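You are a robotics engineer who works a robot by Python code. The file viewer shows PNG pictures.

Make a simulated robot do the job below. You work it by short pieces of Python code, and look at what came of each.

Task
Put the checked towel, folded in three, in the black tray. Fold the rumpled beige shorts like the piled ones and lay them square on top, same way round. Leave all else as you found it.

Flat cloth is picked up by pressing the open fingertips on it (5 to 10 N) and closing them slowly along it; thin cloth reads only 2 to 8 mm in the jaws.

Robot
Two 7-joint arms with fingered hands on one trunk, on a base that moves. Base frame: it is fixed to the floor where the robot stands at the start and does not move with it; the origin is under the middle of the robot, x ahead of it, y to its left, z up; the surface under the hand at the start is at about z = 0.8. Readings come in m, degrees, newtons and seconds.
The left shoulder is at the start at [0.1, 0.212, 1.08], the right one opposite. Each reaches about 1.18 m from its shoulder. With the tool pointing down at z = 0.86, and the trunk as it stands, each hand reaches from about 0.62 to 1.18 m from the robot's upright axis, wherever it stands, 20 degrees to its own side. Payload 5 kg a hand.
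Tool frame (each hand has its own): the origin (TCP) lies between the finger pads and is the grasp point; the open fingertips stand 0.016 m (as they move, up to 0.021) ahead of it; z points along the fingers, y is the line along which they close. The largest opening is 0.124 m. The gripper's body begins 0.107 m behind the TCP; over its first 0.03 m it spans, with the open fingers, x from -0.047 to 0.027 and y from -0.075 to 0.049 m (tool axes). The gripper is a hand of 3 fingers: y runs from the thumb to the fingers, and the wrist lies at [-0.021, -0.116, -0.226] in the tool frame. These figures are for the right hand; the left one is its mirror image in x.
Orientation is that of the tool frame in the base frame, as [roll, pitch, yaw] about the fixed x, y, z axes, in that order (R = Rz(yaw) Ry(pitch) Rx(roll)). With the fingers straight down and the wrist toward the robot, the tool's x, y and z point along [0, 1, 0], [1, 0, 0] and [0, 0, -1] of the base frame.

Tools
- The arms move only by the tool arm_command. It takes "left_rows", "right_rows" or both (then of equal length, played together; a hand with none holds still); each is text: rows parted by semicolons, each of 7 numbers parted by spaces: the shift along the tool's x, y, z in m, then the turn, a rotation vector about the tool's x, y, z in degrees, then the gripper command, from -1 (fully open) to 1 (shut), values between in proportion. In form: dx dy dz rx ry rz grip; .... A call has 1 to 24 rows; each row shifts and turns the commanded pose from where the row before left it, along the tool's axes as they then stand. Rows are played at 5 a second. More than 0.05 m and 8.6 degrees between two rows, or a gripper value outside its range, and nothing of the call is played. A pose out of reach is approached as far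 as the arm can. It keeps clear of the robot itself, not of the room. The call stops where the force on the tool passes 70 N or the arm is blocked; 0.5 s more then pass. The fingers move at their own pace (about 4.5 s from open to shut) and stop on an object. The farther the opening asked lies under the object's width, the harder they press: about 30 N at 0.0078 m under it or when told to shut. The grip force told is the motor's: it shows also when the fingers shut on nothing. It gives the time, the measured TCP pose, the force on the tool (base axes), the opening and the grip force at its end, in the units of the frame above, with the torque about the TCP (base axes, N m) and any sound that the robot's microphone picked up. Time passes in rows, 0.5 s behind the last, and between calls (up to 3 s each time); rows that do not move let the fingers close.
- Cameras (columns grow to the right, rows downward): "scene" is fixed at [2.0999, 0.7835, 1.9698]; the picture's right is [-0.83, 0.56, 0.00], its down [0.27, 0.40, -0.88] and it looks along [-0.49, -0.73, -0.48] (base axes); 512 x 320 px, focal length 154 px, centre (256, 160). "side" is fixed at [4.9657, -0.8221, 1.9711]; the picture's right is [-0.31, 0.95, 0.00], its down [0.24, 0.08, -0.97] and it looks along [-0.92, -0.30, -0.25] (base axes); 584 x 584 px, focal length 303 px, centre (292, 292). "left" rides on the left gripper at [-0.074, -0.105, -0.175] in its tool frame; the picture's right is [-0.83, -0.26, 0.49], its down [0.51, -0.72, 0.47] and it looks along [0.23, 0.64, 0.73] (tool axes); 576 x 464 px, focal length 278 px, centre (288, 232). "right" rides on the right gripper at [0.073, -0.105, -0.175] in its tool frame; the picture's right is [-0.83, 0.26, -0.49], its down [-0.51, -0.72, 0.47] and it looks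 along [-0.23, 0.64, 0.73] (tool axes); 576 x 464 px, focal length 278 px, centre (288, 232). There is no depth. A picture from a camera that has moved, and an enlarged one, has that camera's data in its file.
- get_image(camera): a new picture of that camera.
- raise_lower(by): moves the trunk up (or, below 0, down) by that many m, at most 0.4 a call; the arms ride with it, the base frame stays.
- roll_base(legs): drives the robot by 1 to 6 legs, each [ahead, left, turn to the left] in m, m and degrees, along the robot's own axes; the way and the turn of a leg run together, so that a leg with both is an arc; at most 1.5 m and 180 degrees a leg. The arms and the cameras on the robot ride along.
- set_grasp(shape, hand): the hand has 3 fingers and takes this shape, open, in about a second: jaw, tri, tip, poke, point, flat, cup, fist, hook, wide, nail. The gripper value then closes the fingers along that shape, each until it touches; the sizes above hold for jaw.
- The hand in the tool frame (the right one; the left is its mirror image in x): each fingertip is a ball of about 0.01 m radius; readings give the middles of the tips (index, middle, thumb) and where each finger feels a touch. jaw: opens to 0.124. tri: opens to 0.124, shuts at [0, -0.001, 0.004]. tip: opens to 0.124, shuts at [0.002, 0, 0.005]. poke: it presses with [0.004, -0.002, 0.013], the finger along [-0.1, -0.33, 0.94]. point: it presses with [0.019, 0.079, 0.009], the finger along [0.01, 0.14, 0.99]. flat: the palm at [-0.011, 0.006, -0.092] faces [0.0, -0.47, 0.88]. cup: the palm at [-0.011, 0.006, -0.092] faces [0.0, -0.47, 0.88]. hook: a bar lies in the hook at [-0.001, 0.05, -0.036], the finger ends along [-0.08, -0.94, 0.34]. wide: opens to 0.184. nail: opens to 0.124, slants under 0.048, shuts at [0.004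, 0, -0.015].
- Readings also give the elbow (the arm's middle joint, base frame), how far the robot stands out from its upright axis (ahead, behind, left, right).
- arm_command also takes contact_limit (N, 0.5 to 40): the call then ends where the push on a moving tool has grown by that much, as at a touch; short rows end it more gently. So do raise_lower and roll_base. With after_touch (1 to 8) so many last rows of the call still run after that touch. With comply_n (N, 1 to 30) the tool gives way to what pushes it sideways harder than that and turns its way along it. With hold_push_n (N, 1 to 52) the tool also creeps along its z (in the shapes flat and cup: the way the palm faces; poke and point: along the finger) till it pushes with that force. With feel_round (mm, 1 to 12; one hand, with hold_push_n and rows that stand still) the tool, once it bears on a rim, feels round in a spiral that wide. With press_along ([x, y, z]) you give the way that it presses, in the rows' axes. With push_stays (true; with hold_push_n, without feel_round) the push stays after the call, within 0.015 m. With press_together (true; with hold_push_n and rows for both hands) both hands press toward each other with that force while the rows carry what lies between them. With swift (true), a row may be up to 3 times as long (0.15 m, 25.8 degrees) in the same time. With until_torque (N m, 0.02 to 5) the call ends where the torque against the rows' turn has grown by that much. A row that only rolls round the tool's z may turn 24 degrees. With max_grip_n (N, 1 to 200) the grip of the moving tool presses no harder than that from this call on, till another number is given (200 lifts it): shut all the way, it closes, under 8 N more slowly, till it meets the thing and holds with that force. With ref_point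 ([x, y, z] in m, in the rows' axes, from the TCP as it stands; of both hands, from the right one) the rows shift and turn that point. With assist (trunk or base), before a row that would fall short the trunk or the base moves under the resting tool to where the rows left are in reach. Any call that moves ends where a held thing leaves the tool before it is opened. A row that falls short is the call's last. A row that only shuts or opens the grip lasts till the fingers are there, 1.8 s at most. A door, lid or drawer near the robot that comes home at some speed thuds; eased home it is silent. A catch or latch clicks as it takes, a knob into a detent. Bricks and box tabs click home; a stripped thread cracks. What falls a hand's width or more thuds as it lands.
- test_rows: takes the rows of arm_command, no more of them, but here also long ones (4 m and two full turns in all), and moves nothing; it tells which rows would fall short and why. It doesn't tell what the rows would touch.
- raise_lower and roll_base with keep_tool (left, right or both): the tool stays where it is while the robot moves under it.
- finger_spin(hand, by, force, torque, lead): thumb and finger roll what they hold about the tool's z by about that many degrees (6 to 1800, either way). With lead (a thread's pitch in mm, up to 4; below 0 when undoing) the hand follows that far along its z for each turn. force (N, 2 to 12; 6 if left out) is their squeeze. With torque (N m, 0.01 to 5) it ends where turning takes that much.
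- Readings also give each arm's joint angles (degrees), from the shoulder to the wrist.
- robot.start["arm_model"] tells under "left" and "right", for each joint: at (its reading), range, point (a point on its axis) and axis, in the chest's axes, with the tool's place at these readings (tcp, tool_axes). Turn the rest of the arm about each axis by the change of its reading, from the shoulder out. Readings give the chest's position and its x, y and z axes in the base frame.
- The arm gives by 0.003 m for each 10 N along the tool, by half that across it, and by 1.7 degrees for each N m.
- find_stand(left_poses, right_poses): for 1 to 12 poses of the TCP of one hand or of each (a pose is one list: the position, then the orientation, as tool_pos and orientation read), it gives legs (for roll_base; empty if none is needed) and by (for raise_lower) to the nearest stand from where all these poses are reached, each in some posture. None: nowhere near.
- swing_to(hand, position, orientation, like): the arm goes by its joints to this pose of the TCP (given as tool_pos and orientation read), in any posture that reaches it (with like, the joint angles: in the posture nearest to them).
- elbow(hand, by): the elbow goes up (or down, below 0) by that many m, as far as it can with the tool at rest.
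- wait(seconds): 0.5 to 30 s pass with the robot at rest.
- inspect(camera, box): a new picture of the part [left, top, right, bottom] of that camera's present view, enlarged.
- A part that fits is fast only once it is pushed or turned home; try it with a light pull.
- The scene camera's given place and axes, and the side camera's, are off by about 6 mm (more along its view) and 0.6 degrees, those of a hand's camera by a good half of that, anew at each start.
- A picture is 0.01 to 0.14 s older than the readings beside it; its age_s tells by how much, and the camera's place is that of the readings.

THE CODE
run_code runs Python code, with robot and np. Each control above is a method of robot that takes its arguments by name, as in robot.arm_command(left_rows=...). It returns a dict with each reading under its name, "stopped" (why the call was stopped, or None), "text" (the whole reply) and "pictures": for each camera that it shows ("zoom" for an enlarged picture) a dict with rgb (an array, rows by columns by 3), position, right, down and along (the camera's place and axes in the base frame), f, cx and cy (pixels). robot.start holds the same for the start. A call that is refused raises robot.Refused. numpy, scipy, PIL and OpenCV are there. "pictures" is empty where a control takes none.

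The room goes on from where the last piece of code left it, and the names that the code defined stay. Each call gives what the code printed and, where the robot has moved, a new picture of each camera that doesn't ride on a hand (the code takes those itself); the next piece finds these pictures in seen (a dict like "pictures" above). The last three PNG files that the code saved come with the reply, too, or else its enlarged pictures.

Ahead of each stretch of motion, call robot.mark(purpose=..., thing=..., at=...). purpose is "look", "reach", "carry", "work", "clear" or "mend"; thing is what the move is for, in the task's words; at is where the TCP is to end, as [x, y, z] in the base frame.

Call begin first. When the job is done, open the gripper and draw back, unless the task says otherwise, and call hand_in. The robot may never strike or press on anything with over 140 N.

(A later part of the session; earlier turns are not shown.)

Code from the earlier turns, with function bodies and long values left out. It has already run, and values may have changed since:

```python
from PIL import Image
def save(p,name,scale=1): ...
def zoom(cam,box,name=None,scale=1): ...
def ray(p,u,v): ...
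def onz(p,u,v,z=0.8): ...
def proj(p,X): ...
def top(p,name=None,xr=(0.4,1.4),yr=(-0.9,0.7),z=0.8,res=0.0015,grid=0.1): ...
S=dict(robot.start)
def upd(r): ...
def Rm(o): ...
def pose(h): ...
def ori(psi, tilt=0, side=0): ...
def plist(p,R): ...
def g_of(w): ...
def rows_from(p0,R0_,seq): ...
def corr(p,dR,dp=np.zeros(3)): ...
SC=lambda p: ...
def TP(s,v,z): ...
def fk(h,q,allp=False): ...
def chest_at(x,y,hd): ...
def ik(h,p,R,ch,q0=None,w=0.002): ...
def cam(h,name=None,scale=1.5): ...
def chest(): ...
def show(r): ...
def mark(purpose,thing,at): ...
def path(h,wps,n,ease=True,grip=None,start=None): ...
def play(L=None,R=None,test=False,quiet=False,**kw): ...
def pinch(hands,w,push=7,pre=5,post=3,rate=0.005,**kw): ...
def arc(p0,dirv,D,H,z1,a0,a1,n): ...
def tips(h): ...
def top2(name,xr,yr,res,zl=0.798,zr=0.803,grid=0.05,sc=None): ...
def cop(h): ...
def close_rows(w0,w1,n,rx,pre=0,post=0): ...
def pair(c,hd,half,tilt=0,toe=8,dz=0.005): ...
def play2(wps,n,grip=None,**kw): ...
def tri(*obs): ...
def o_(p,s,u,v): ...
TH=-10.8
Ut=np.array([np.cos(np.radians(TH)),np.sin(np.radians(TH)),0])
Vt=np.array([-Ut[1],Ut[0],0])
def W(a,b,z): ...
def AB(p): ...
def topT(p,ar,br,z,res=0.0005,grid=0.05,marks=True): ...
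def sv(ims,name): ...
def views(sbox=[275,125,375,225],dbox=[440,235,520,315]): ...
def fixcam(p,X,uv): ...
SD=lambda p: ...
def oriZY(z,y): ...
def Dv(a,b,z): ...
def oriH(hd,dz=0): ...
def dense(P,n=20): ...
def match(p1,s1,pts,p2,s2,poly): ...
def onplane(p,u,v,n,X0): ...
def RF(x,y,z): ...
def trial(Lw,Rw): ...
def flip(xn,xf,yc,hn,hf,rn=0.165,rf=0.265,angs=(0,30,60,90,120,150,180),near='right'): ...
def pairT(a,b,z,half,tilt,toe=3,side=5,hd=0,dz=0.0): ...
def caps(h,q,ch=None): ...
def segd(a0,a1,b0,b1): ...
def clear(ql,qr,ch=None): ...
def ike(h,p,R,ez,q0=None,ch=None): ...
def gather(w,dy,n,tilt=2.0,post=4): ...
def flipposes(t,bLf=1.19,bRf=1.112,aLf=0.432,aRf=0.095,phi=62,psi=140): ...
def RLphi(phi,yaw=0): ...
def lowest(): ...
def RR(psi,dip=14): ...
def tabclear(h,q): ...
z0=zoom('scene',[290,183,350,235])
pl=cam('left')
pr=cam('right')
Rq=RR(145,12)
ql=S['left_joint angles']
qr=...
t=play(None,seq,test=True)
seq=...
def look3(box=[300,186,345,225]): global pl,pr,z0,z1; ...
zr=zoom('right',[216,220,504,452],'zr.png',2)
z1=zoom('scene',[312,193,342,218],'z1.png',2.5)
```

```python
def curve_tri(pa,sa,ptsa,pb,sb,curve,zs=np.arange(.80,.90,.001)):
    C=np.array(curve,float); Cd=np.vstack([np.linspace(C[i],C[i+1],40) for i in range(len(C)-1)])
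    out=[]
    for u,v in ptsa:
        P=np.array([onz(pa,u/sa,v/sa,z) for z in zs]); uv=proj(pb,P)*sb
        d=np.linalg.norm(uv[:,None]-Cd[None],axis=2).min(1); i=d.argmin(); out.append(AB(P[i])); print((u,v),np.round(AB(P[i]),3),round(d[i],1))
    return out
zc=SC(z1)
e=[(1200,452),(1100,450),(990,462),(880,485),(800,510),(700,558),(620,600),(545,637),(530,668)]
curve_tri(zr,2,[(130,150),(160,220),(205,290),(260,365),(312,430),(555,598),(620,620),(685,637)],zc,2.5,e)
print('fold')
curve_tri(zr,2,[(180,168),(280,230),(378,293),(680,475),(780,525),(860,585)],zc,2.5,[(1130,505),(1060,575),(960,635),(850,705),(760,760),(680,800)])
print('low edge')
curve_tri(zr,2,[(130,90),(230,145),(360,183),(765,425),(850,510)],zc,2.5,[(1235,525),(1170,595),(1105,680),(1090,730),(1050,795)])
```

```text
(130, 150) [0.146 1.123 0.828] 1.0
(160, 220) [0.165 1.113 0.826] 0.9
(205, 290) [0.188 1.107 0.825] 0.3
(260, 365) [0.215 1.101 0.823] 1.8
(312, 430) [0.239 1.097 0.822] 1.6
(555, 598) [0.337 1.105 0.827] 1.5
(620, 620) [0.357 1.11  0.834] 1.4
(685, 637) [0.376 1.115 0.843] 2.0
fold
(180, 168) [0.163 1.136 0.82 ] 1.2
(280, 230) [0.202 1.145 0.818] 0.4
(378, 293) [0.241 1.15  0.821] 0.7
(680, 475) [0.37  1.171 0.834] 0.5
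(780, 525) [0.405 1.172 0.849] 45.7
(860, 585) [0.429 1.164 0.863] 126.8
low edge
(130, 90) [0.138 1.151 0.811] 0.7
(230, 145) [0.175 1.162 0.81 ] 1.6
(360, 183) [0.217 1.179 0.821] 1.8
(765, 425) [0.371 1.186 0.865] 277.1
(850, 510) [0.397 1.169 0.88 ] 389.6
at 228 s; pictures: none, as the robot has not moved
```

```python
Rk=ori(TH+8,2.5,side=20)
w=0.07
app=path('right',[(W(.215,1.04,.89),ori(TH+45,4,side=12)),(W(.238,1.045,.85),Rk),(W(.24,1.06,.836),Rk)],16,grip=g_of(w))
rake=[(W(.24,b,z),Rk,g_of(w)) for b,z in [(1.072,.834),(1.084,.834),(1.096,.835),(1.108,.837),(1.12,.841),(1.134,.845),(1.148,.847),(1.162,.846),(1.176,.844),(1.19,.842),(1.202,.843),(1.208,.856),(1.2,.88),(1.18,.90)]]
ql=S['left_joint angles']; qr=S['right_joint angles']
for s_ in app[3::4]+rake[2::3]+rake[-1:]:
    o=ik('right',s_[0],s_[1],chest(),qr); qr=o[0]; print(np.round(AB(s_[0]),3),np.round(qr),round(o[1],4),clear(ql,qr))
print(np.round([AB(p) for p in rake[0][0]+Rk.apply(np.array(S['right_fingertips']))],3))
print(np.round([AB(p) for p in tips('left')],3))
t=play(None,app+rake[1::2],test=True)
```

```text
[0.187 1.049 0.916] [116.  21. -69.  97.  87. -69.  -9.] 0.0 (0.207, 'bulb', 'fing', 0.828, 'Lbulb')
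[0.211 1.04  0.895] [113.  24. -69. 101.  72. -65.  25.] 0.0 (0.195, 'thumb', 'fing', 0.828, 'Lbulb')
[0.229 1.043 0.869] [112.  25. -73. 105.  54. -68.  63.] 0.0 (0.175, 'thumb', 'fing', 0.828, 'Lbulb')
[0.24  1.06  0.836] [111.  22. -76. 104.  44. -72.  81.] 0.0 (0.157, 'thumb', 'fing', 0.828, 'Lbulb')
[0.24  1.096 0.835] [111.  18. -77. 101.  43. -72.  82.] 0.0 (0.137, 'thumb', 'fing', 0.828, 'Lbulb')
[0.24  1.134 0.845] [113.  14. -78.  98.  44. -73.  84.] 0.0 (0.122, 'thumb', 'fing', 0.828, 'Lbulb')
[0.24  1.176 0.844] [114.   9. -79.  94.  43. -73.  85.] 0.0 (0.11, 'thumb', 'fing', 0.828, 'Lbulb')
[0.24  1.208 0.856] [116.   5. -80.  90.  44. -73.  86.] 0.0 (0.096, 'bulb', 'thumb', 0.828, 'Lbulb')
[0.24 1.18 0.9 ] [119.   8. -79.  93.  48. -74.  85.] 0.0 (0.115, 'bulb', 'thumb', 0.828, 'Lbulb')
[[0.282 1.087 0.834]
 [0.287 1.064 0.827]
 [0.194 1.068 0.828]]
[[0.463 1.168 0.864]
 [0.467 1.18  0.846]
 [0.447 1.178 0.855]]
every row is in reach
at 228 s; pictures: scene, side
```

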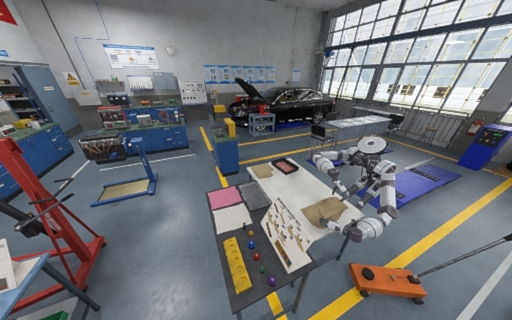

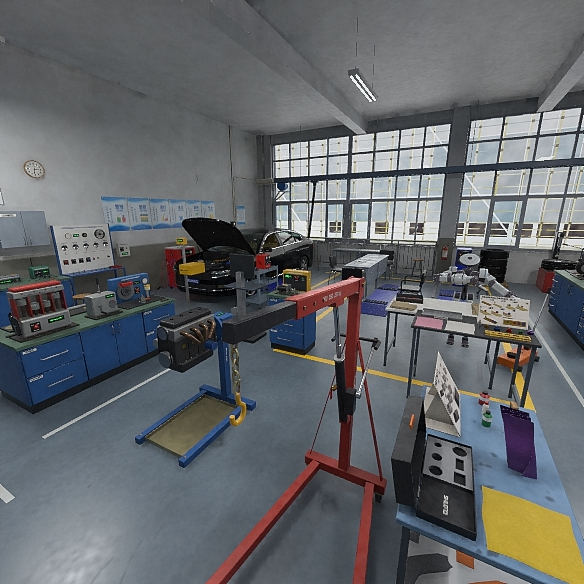

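```python
a0=.262
app=path('right',[(W(.225,1.04,.89),ori(TH+45,4,side=12)),(W(a0-.002,1.04,.85),Rk),(W(a0,1.055,.836),Rk)],17,grip=g_of(w))
rake=[(W(a0,b,z),Rk,g_of(w)) for b,z in [(1.068,.834),(1.081,.834),(1.094,.835),(1.107,.837),(1.12,.84),(1.134,.844),(1.148,.847),(1.162,.846),(1.176,.844),(1.19,.842),(1.202,.843),(1.208,.856),(1.2,.88),(1.18,.90)]]
mark('work','beige shorts',rake[5][0])
r=play(None,app+rake[:6])
look3()
```

```text
t 233.5 stopped: None
left [1.085 0.343 0.859] [148.3, 59.1, 38.6] F [-0.4, 0.6, 0.9] open 0.0017 gf 30.2 q [99.1, 38.8, -49.2, 45.7, 136.7, -60.7, -22.5] el [0.6049, 0.634, 0.9219]
right [0.889 0.335 0.844] [177.7, -20.0, 87.1] F [0.5, -0.3, 0.0] open 0.0683 gf 0.1 q [125.1, 13.9, -92.8, 94.3, 51.7, -61.4, 90.5] el [0.5742, -0.156, 1.068]
  | right joints allow a turn about the tool's z of: [120.0, -50.0]
at 234 s; pictures: scene, side, z1.png, t.png, h.png
```

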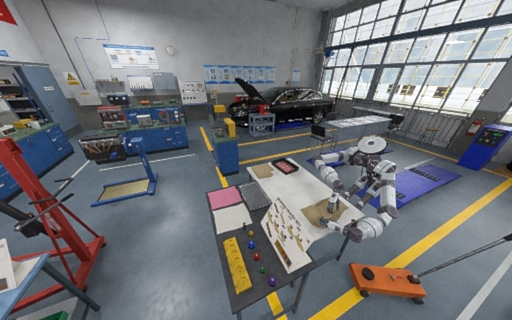

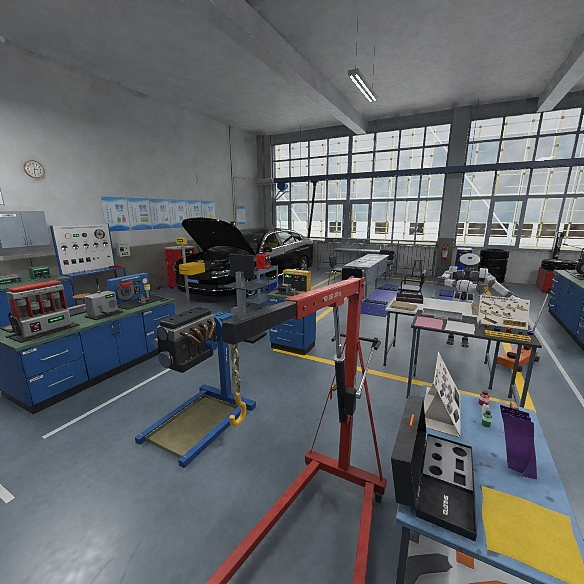

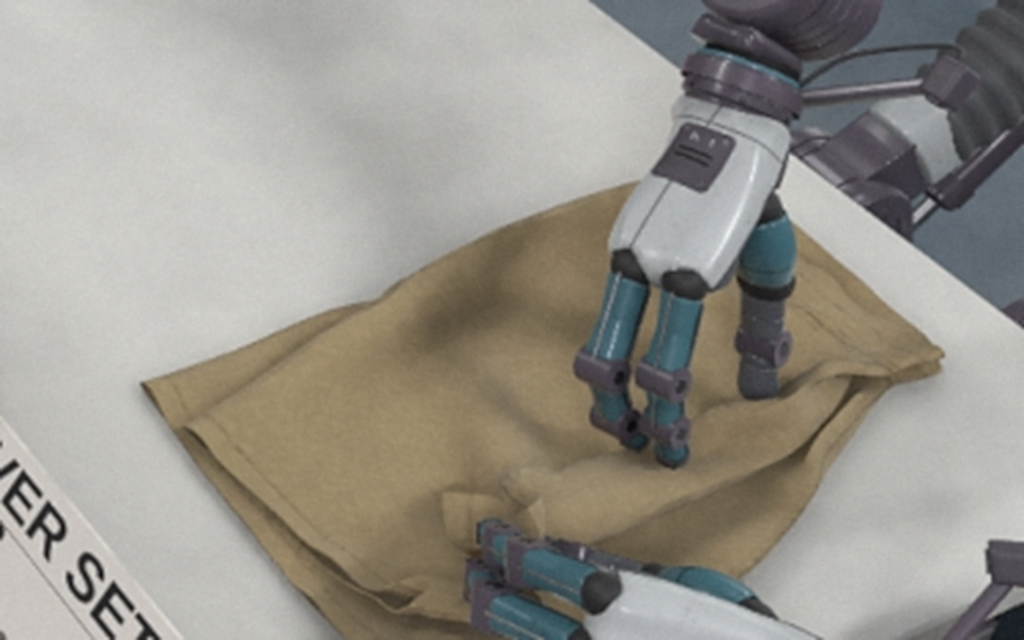

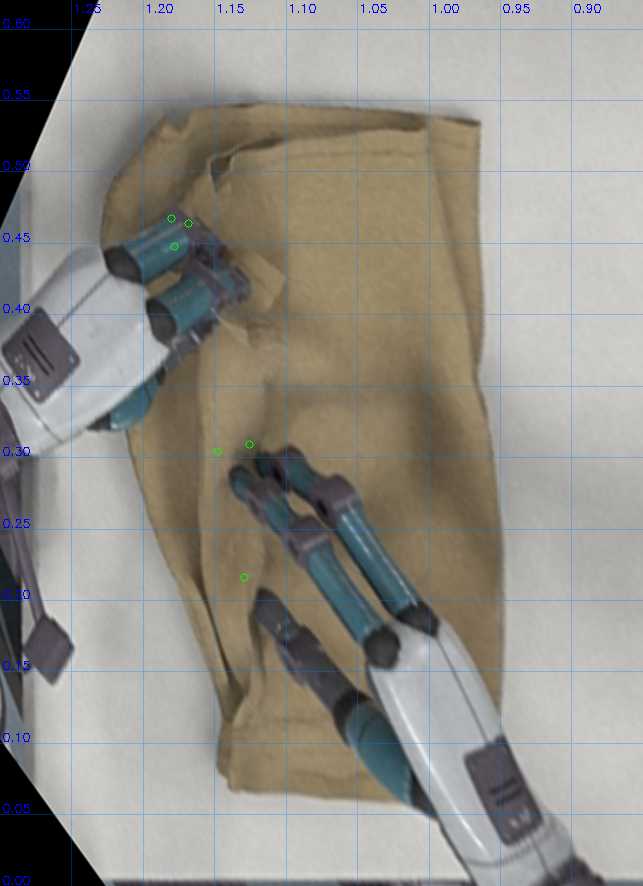

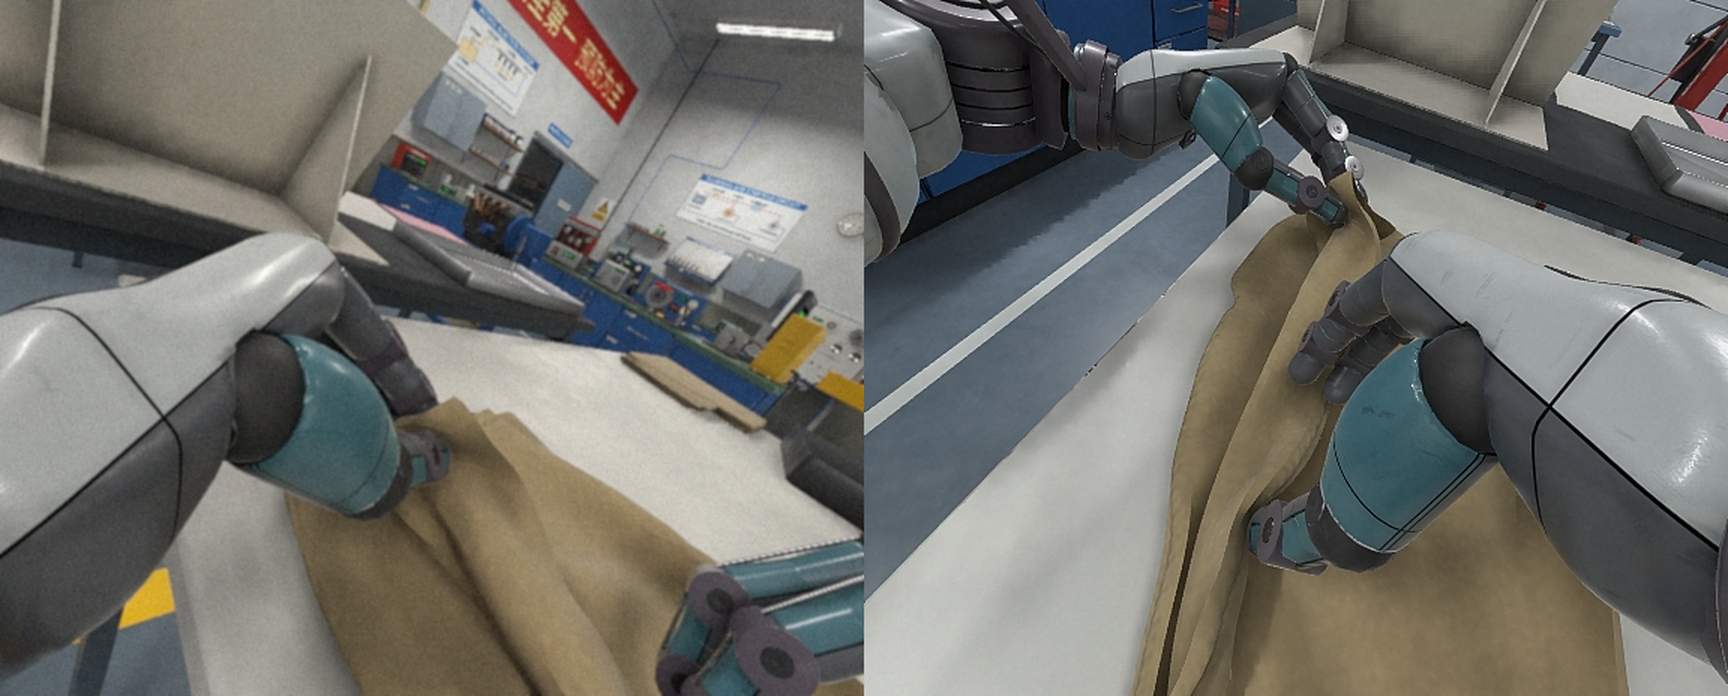

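```python
Rk2=ori(TH+8,0,side=17)
rake=[(W(a0,b,z),Rk2,g_of(w)) for b,z in [(1.142,.839),(1.154,.837),(1.166,.837),(1.178,.837),(1.19,.837),(1.202,.837),(1.212,.839),(1.218,.85),(1.214,.87),(1.195,.89),(1.16,.9),(1.12,.905)]]
qr=ik('right',rake[7][0],Rk2,chest())[0]; print(clear(S['left_joint angles'],qr))
mark('work','beige shorts',rake[6][0])
r=play(None,rake)
look3()
```

```text
(0.075, 'thumb', 'fing', 0.828, 'Lbulb')
t 237.0 stopped: None
left [1.085 0.343 0.859] [148.3, 59.1, 38.6] F [-0.3, 0.7, 1.1] open 0.0017 gf 30.2 q [99.2, 38.8, -49.2, 45.8, 136.7, -60.6, -22.4] el [0.6051, 0.6351, 0.921]
right [0.887 0.322 0.906] [-180.0, -17.0, 87.1] F [0.3, 0.1, -0.3] open 0.0683 gf 0.0 q [130.3, 14.2, -90.4, 93.4, 60.8, -65.9, 84.4] el [0.572, -0.1571, 1.1099]
  | right joints allow a turn about the tool's z of: [130.0, -200.0]
at 237 s; pictures: scene, side, z1.png, t.png, h.png
```

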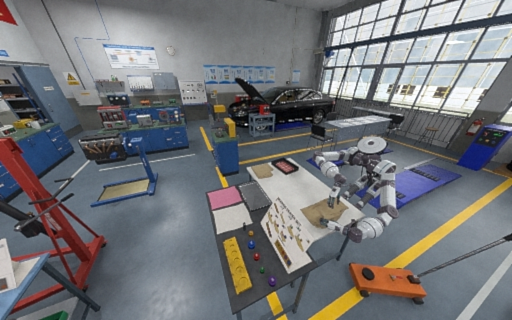

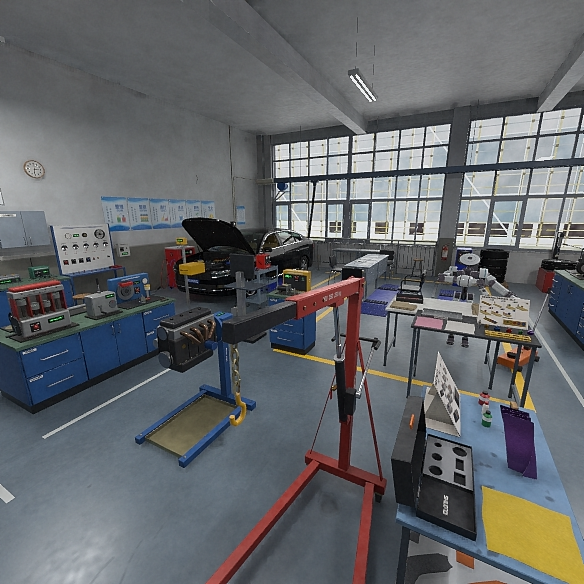

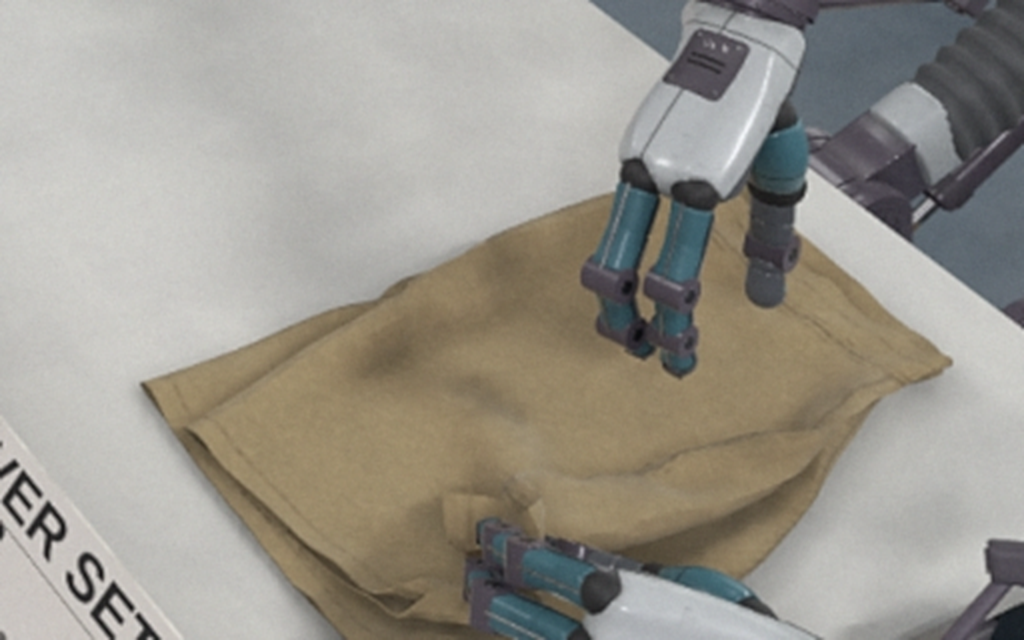

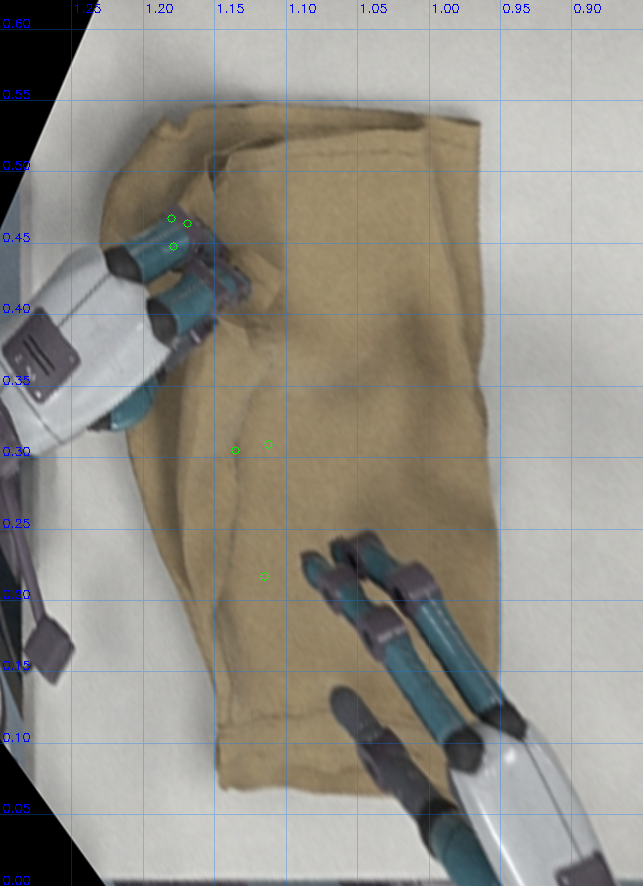

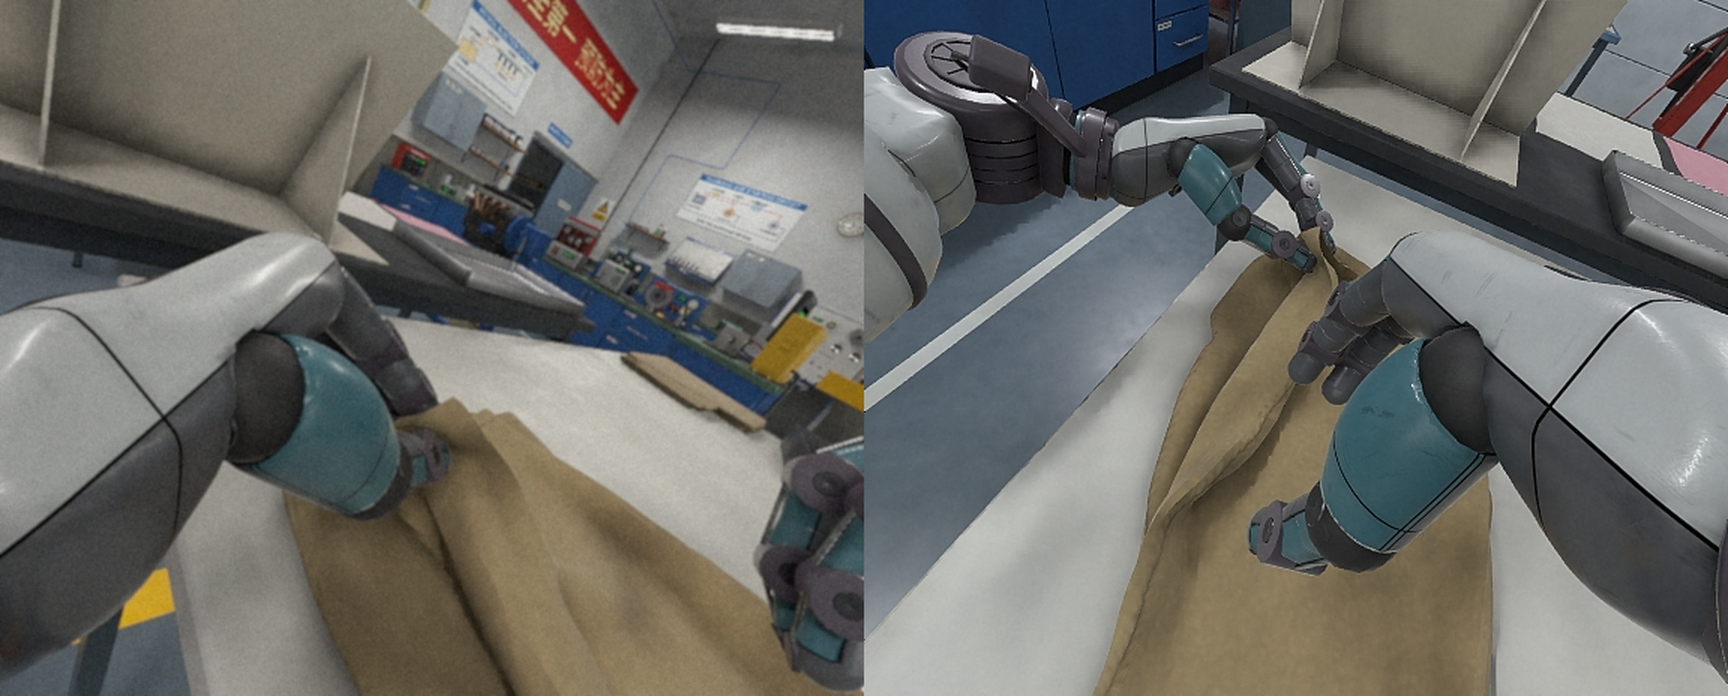

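```python
p0,R0=pose('left')
seq=[]
for i in range(10):
    wv=0.006*(i+1); seq.append((p0+Ut*0.0018*(i+1)+Vt*0.001*(i+1)-[0,0,0.0003*(i+1)],R0,g_of(wv)))
seq+=path('left',[(W(.472,1.225,.875),RLphi(60,-8)),(W(.465,1.25,.91),RLphi(42,-4))],8,grip=g_of(.08),start=(seq[-1][0],R0))
ql=ike('left',seq[-1][0],seq[-1][1],0.95)[0]; print(clear(ql,S['right_joint angles']))
t=play(seq,None,test=True)
mark('clear','beige shorts',seq[-1][0])
r=play(seq,None); print(lowest())
look3([300,190,345,229])
```

```text
(0.156, 'thumb', 'fing', 0.87, 'Lelbow')
every row is in reach
t 241.1 stopped: None
left [1.11  0.412 0.911] [163.0, 39.8, 54.1] F [-0.3, 1.0, 0.8] open 0.0785 gf 0.0 q [110.2, 44.9, -58.9, 49.3, 121.5, -59.1, -16.8] el [0.6059, 0.672, 0.997]
right [0.887 0.322 0.905] [-179.9, -17.1, 87.1] F [0.3, 0.0, -0.1] open 0.0683 gf 0.0 q [130.2, 14.1, -90.4, 93.4, 60.7, -65.8, 84.3] el [0.572, -0.1571, 1.1099]
  | left joints allow a turn about the tool's z of: [30.0, -110.0]
[(0.151, 'left', 'hand'), (0.166, 'right', 'hand')]
at 241 s; pictures: scene, side, z1.png, t.png, h.png
```

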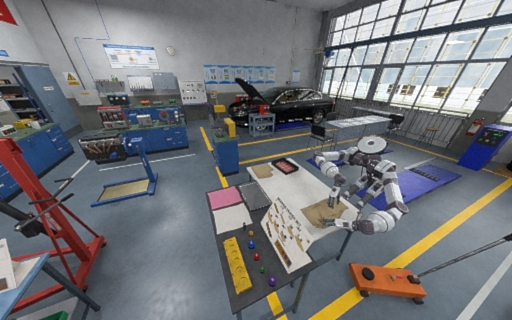

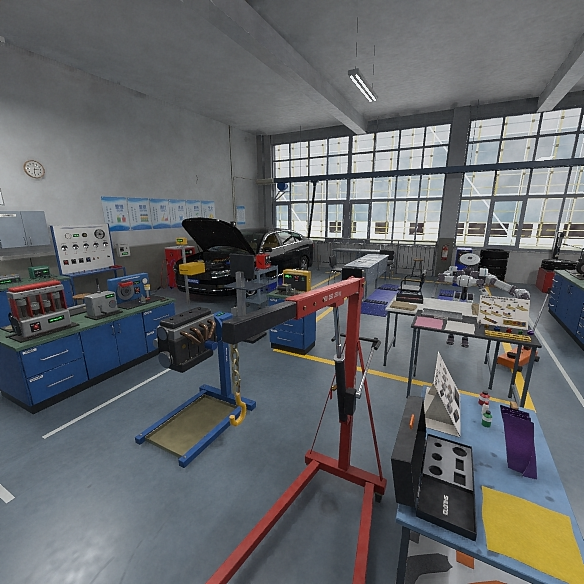

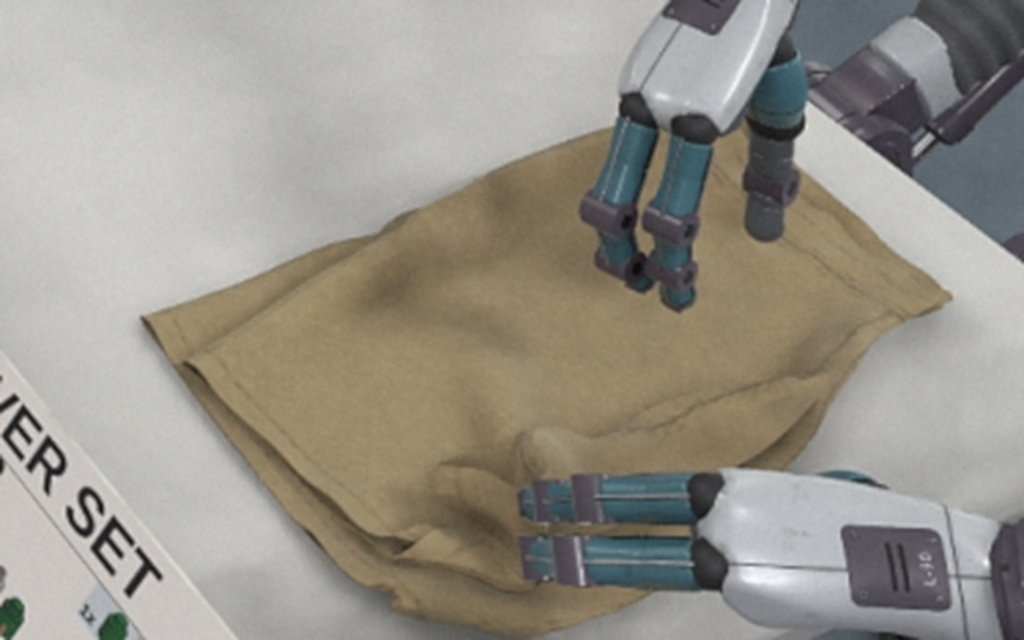

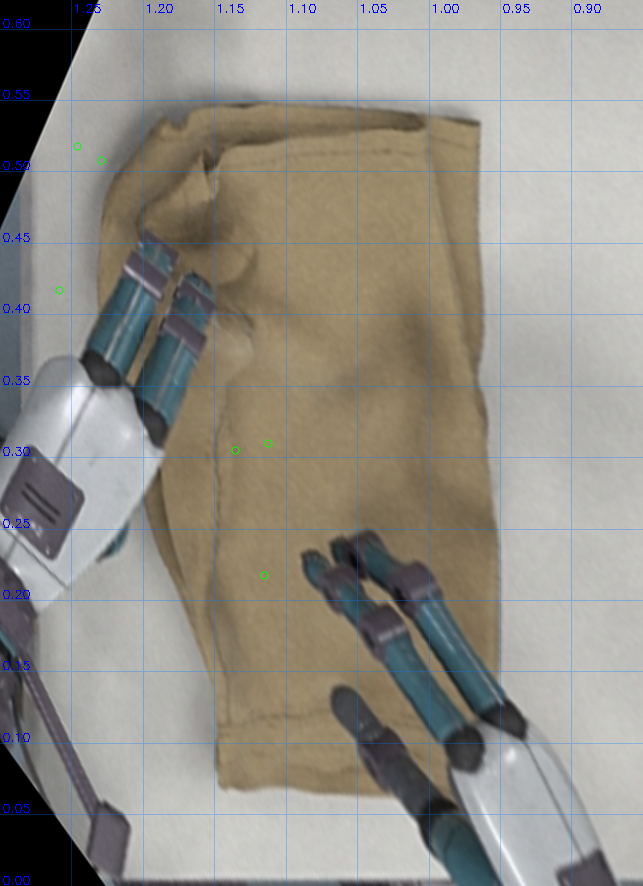

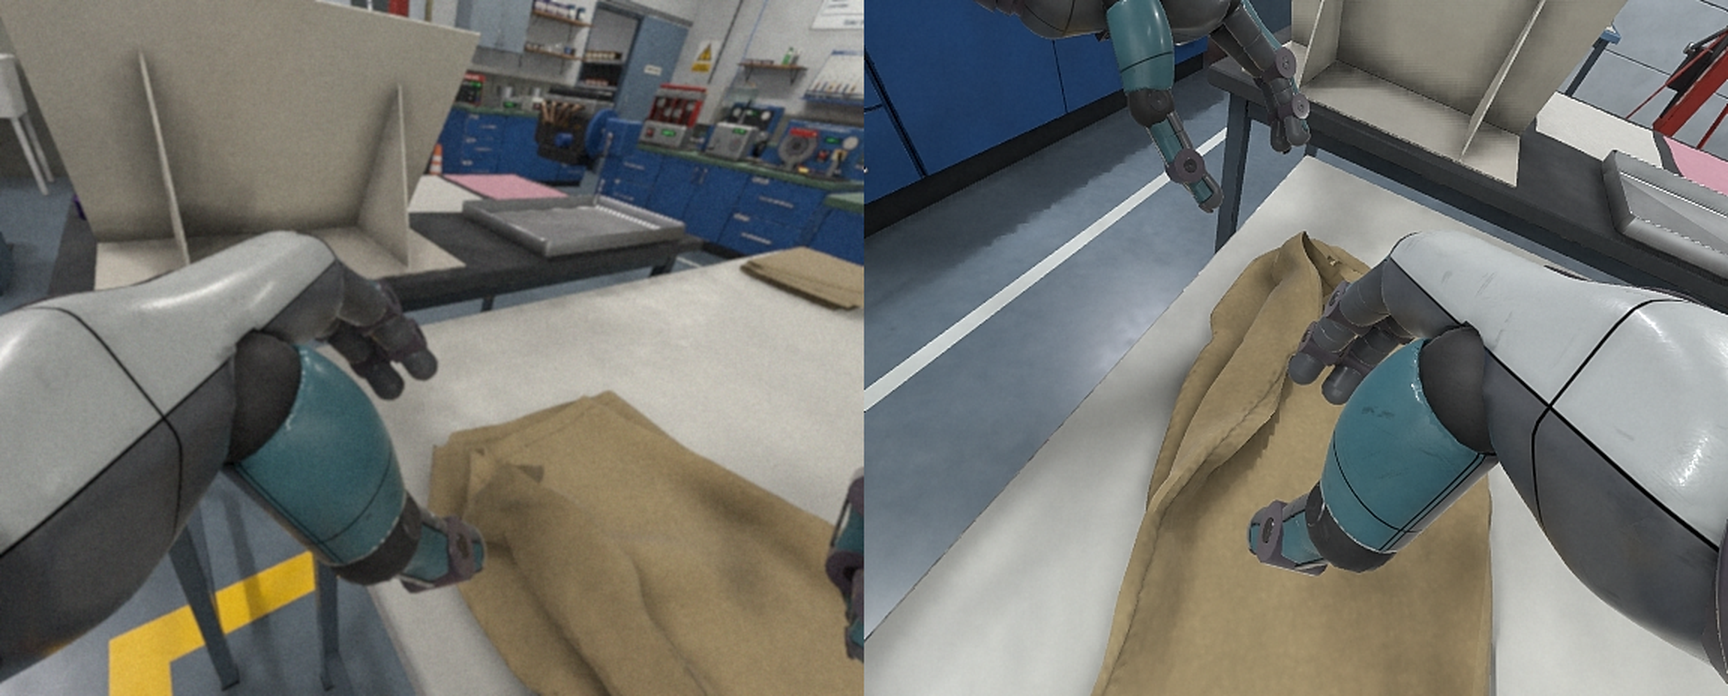

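```python
zl=zoom('left',[270,270,450,415],'zl.png',2)
zr=zoom('right',[210,135,350,248],'zr.png',2)
z1=zoom('scene',[312,205,334,223],'z1.png',2.5)
```

```text
at 241 s; pictures: zl.png, zr.png, z1.png
```

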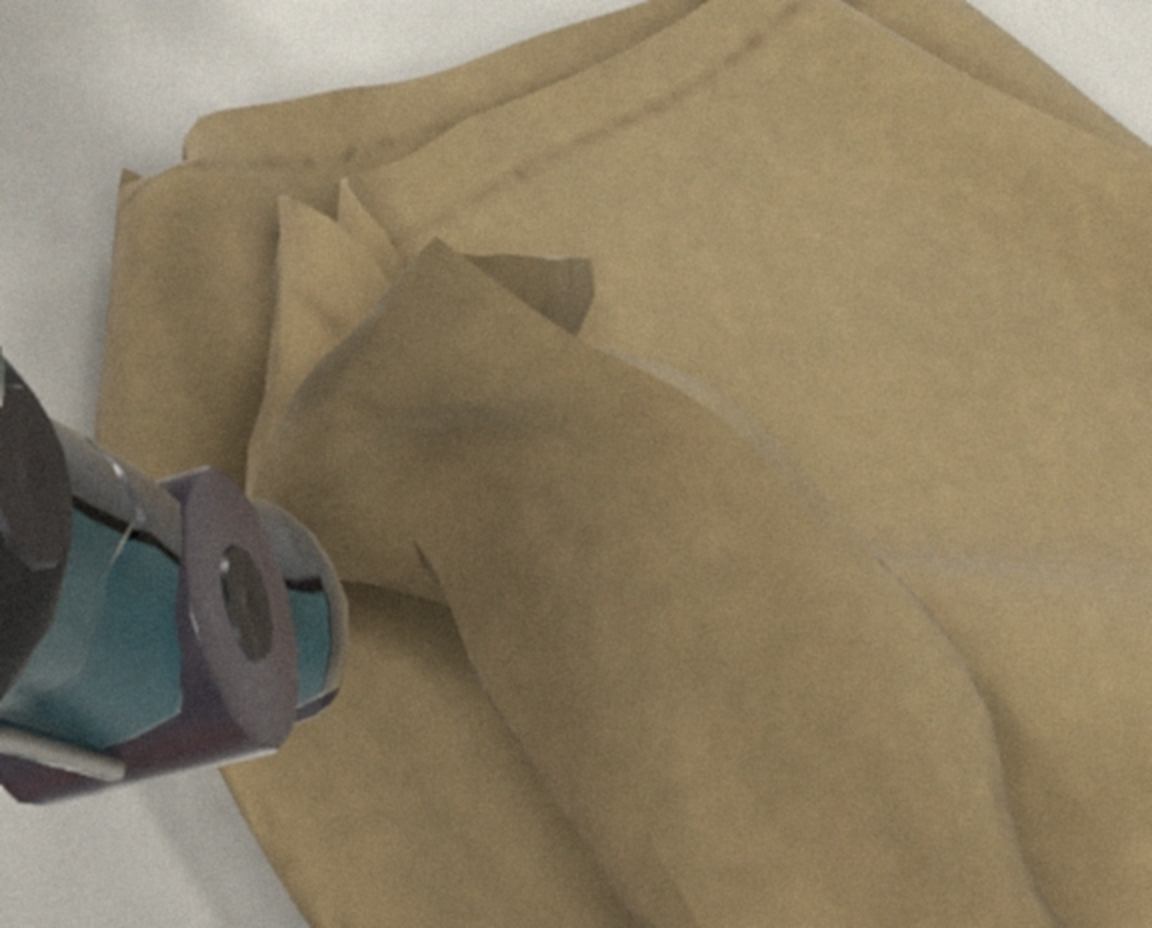

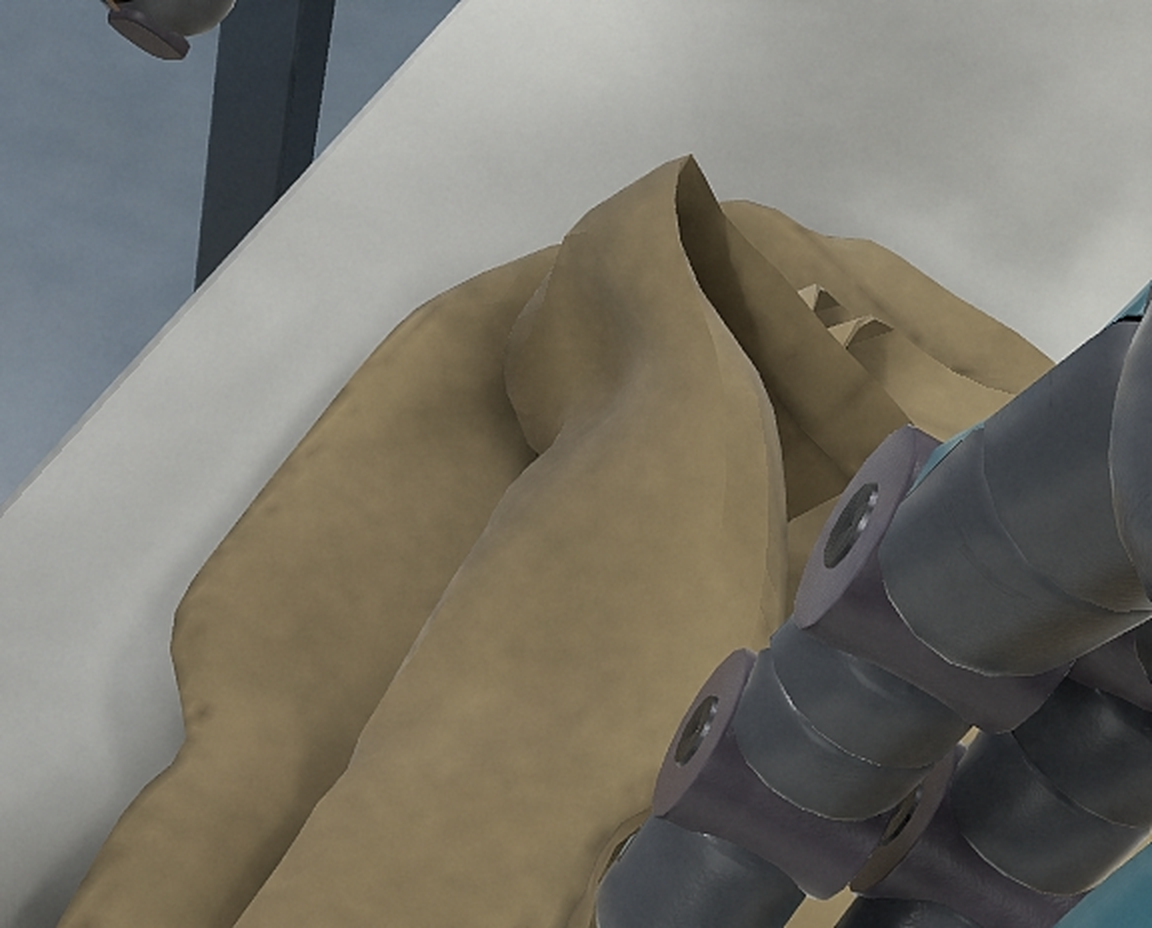

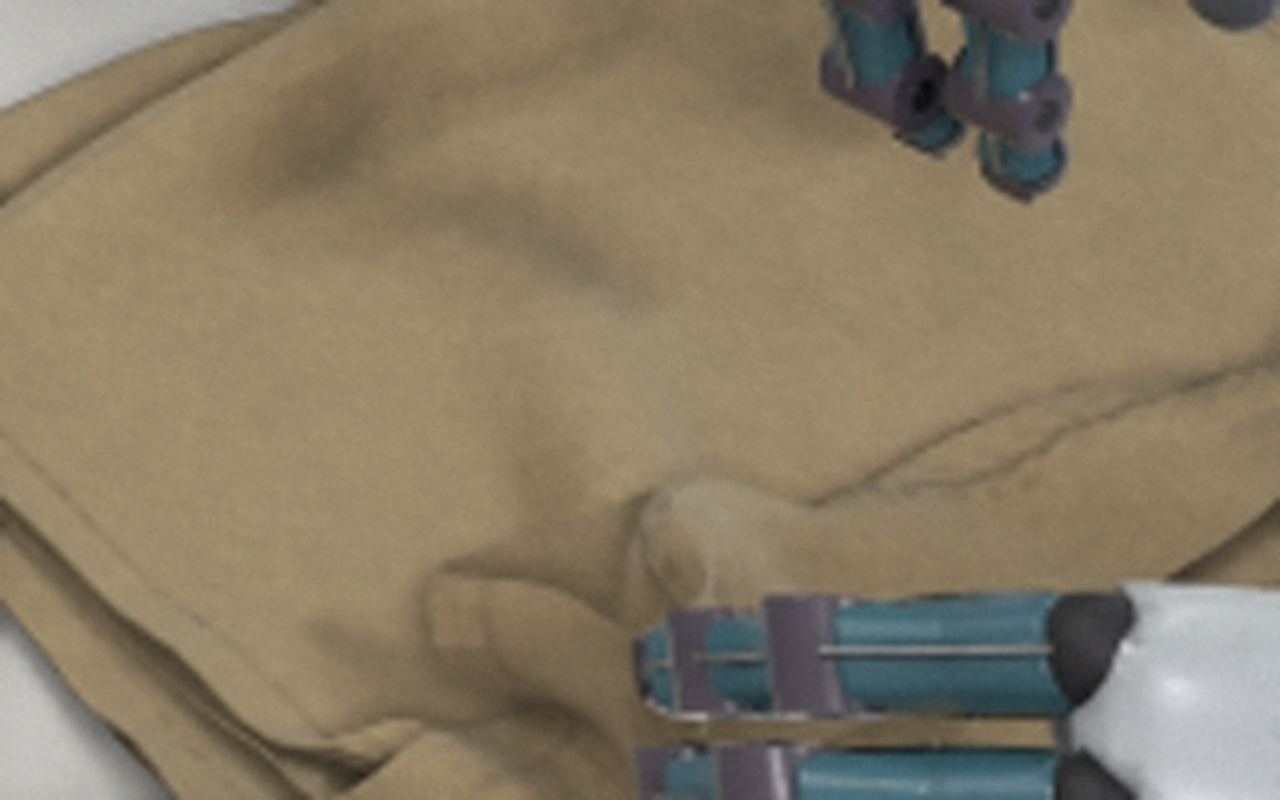

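```python
zc=SC(z1)
for n,ob in [('apex',[o_(zl,2,436,238),o_(zr,2,690,155)]),('corner',[o_(zl,2,590,258),o_(zc,2.5,435,570)]),('kink1',[o_(zl,2,280,196),o_(zr,2,817,285)]),('kink2',[o_(zl,2,343,178),o_(zr,2,865,317)]),
   ('root',[o_(zl,2,450,603),o_(zr,2,540,455)]),('edgebend',[o_(zl,2,880,560),o_(zc,2.5,680,482)]),('edge2',[o_(zl,2,985,705),o_(zc,2.5,815,503)])]:
    X,e=tri(*ob); print(n,np.round(AB(X),3),round(e,4))
sv([topT(pl,(0.25,0.6),(1.05,1.3),0.82,res=0.0005),topT(pr,(0.25,0.6),(1.05,1.3),0.82,res=0.0005),topT(SC(z0),(0.25,0.6),(1.05,1.3),0.82,res=0.0005)],'t.png')
```

```text
apex [0.456 1.194 0.875] 0.0028
corner [0.467 1.134 0.827] 0.0017
kink1 [0.507 1.175 0.825] 0.0026
kink2 [0.504 1.163 0.826] 0.0017
root [0.431 1.199 0.826] 0.003
edgebend [0.401 1.14  0.832] 0.0016
edge2 [0.379 1.155 0.838] 0.0027
at 241 s; pictures: t.png
```

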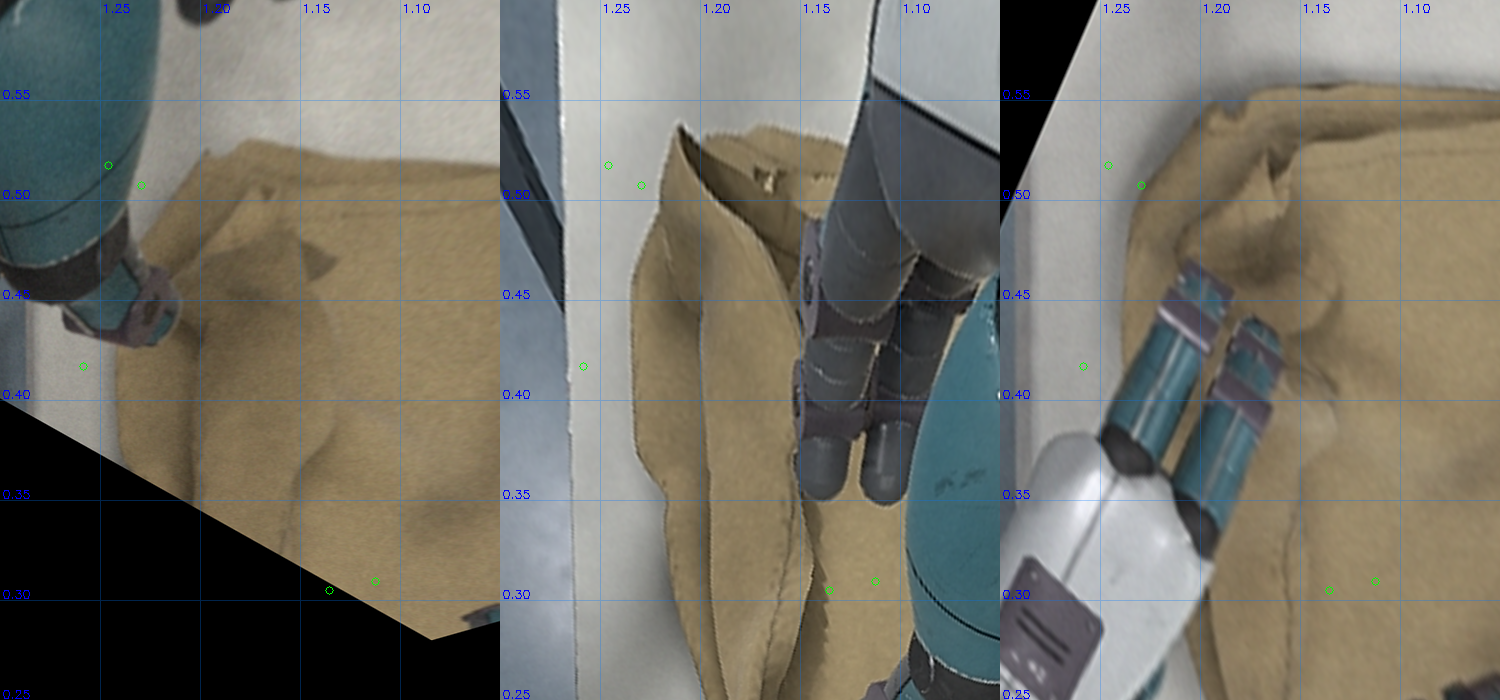

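```python
X,e=tri(o_(zl,2,594,297),o_(zc,2.5,428,645)); print(np.round(AB(X),3),e)
RLc=ori(TH-15,0,side=-10)
RRh=ori(TH+4,0,side=10)
Ls=path('left',[(W(.467,1.19,.925),ori(TH-17,0,side=-26)),(W(.467,1.152,.90),RLc)],10,grip=g_of(.04))
Rs=path('right',[(W(.285,1.01,.91),ori(TH+6,0,side=14)),(W(.30,.95,.90),RRh)],10,grip=g_of(.1))
ql=S['left_joint angles']; qr=S['right_joint angles']
for i in (2,5,9):
    ql=ike('left',Ls[i][0],Ls[i][1],1.02,ql)[0]; qr=ik('right',Rs[i][0],Rs[i][1],chest(),qr)[0]; print(clear(ql,qr))
t=play(Ls,Rs,test=True)
mark('reach','beige shorts',Ls[-1][0])
r=play(Ls,Rs); print(lowest(),clear(S['left_joint angles'],S['right_joint angles']))
pl=cam('left','pl.png',2); pr=cam('right','pr.png',2)
z1=zoom('scene',[306,200,340,226],'z1.png',2.5)
```

```text
[0.467 1.134 0.812] 0.004187385021667405
(0.163, 'thumb', 'fing', 0.94, 'Lelbow')
(0.176, 'thumb', 'fing', 0.94, 'Lelbow')
(0.158, 'cam', 'hand', 0.94, 'Lelbow')
every row is in reach
t 244.2 stopped: None
left [1.093 0.315 0.9  ] [-180.0, 10.4, 63.8] F [0.0, 0.2, 0.4] open 0.0405 gf 0.1 q [124.0, 40.9, -80.6, 64.8, 89.0, -58.3, 10.4] el [0.6332, 0.638, 1.0732]
right [0.891 0.149 0.9  ] [-179.9, -10.0, 83.1] F [0.2, 0.0, -0.3] open 0.1017 gf 0.1 q [131.2, 28.2, -92.0, 98.9, 61.9, -68.4, 76.7] el [0.517, -0.261, 1.1181]
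  | left joints allow a turn about the tool's z of: [60.0, -120.0]
  | right joints allow a turn about the tool's z of: [130.0, -210.0]
[(0.163, 'left', 'hand'), (0.163, 'right', 'hand')] (0.159, 'cam', 'hand', 0.963, 'Rhand')
at 244 s; pictures: scene, side, pl.png, pr.png, z1.png
```

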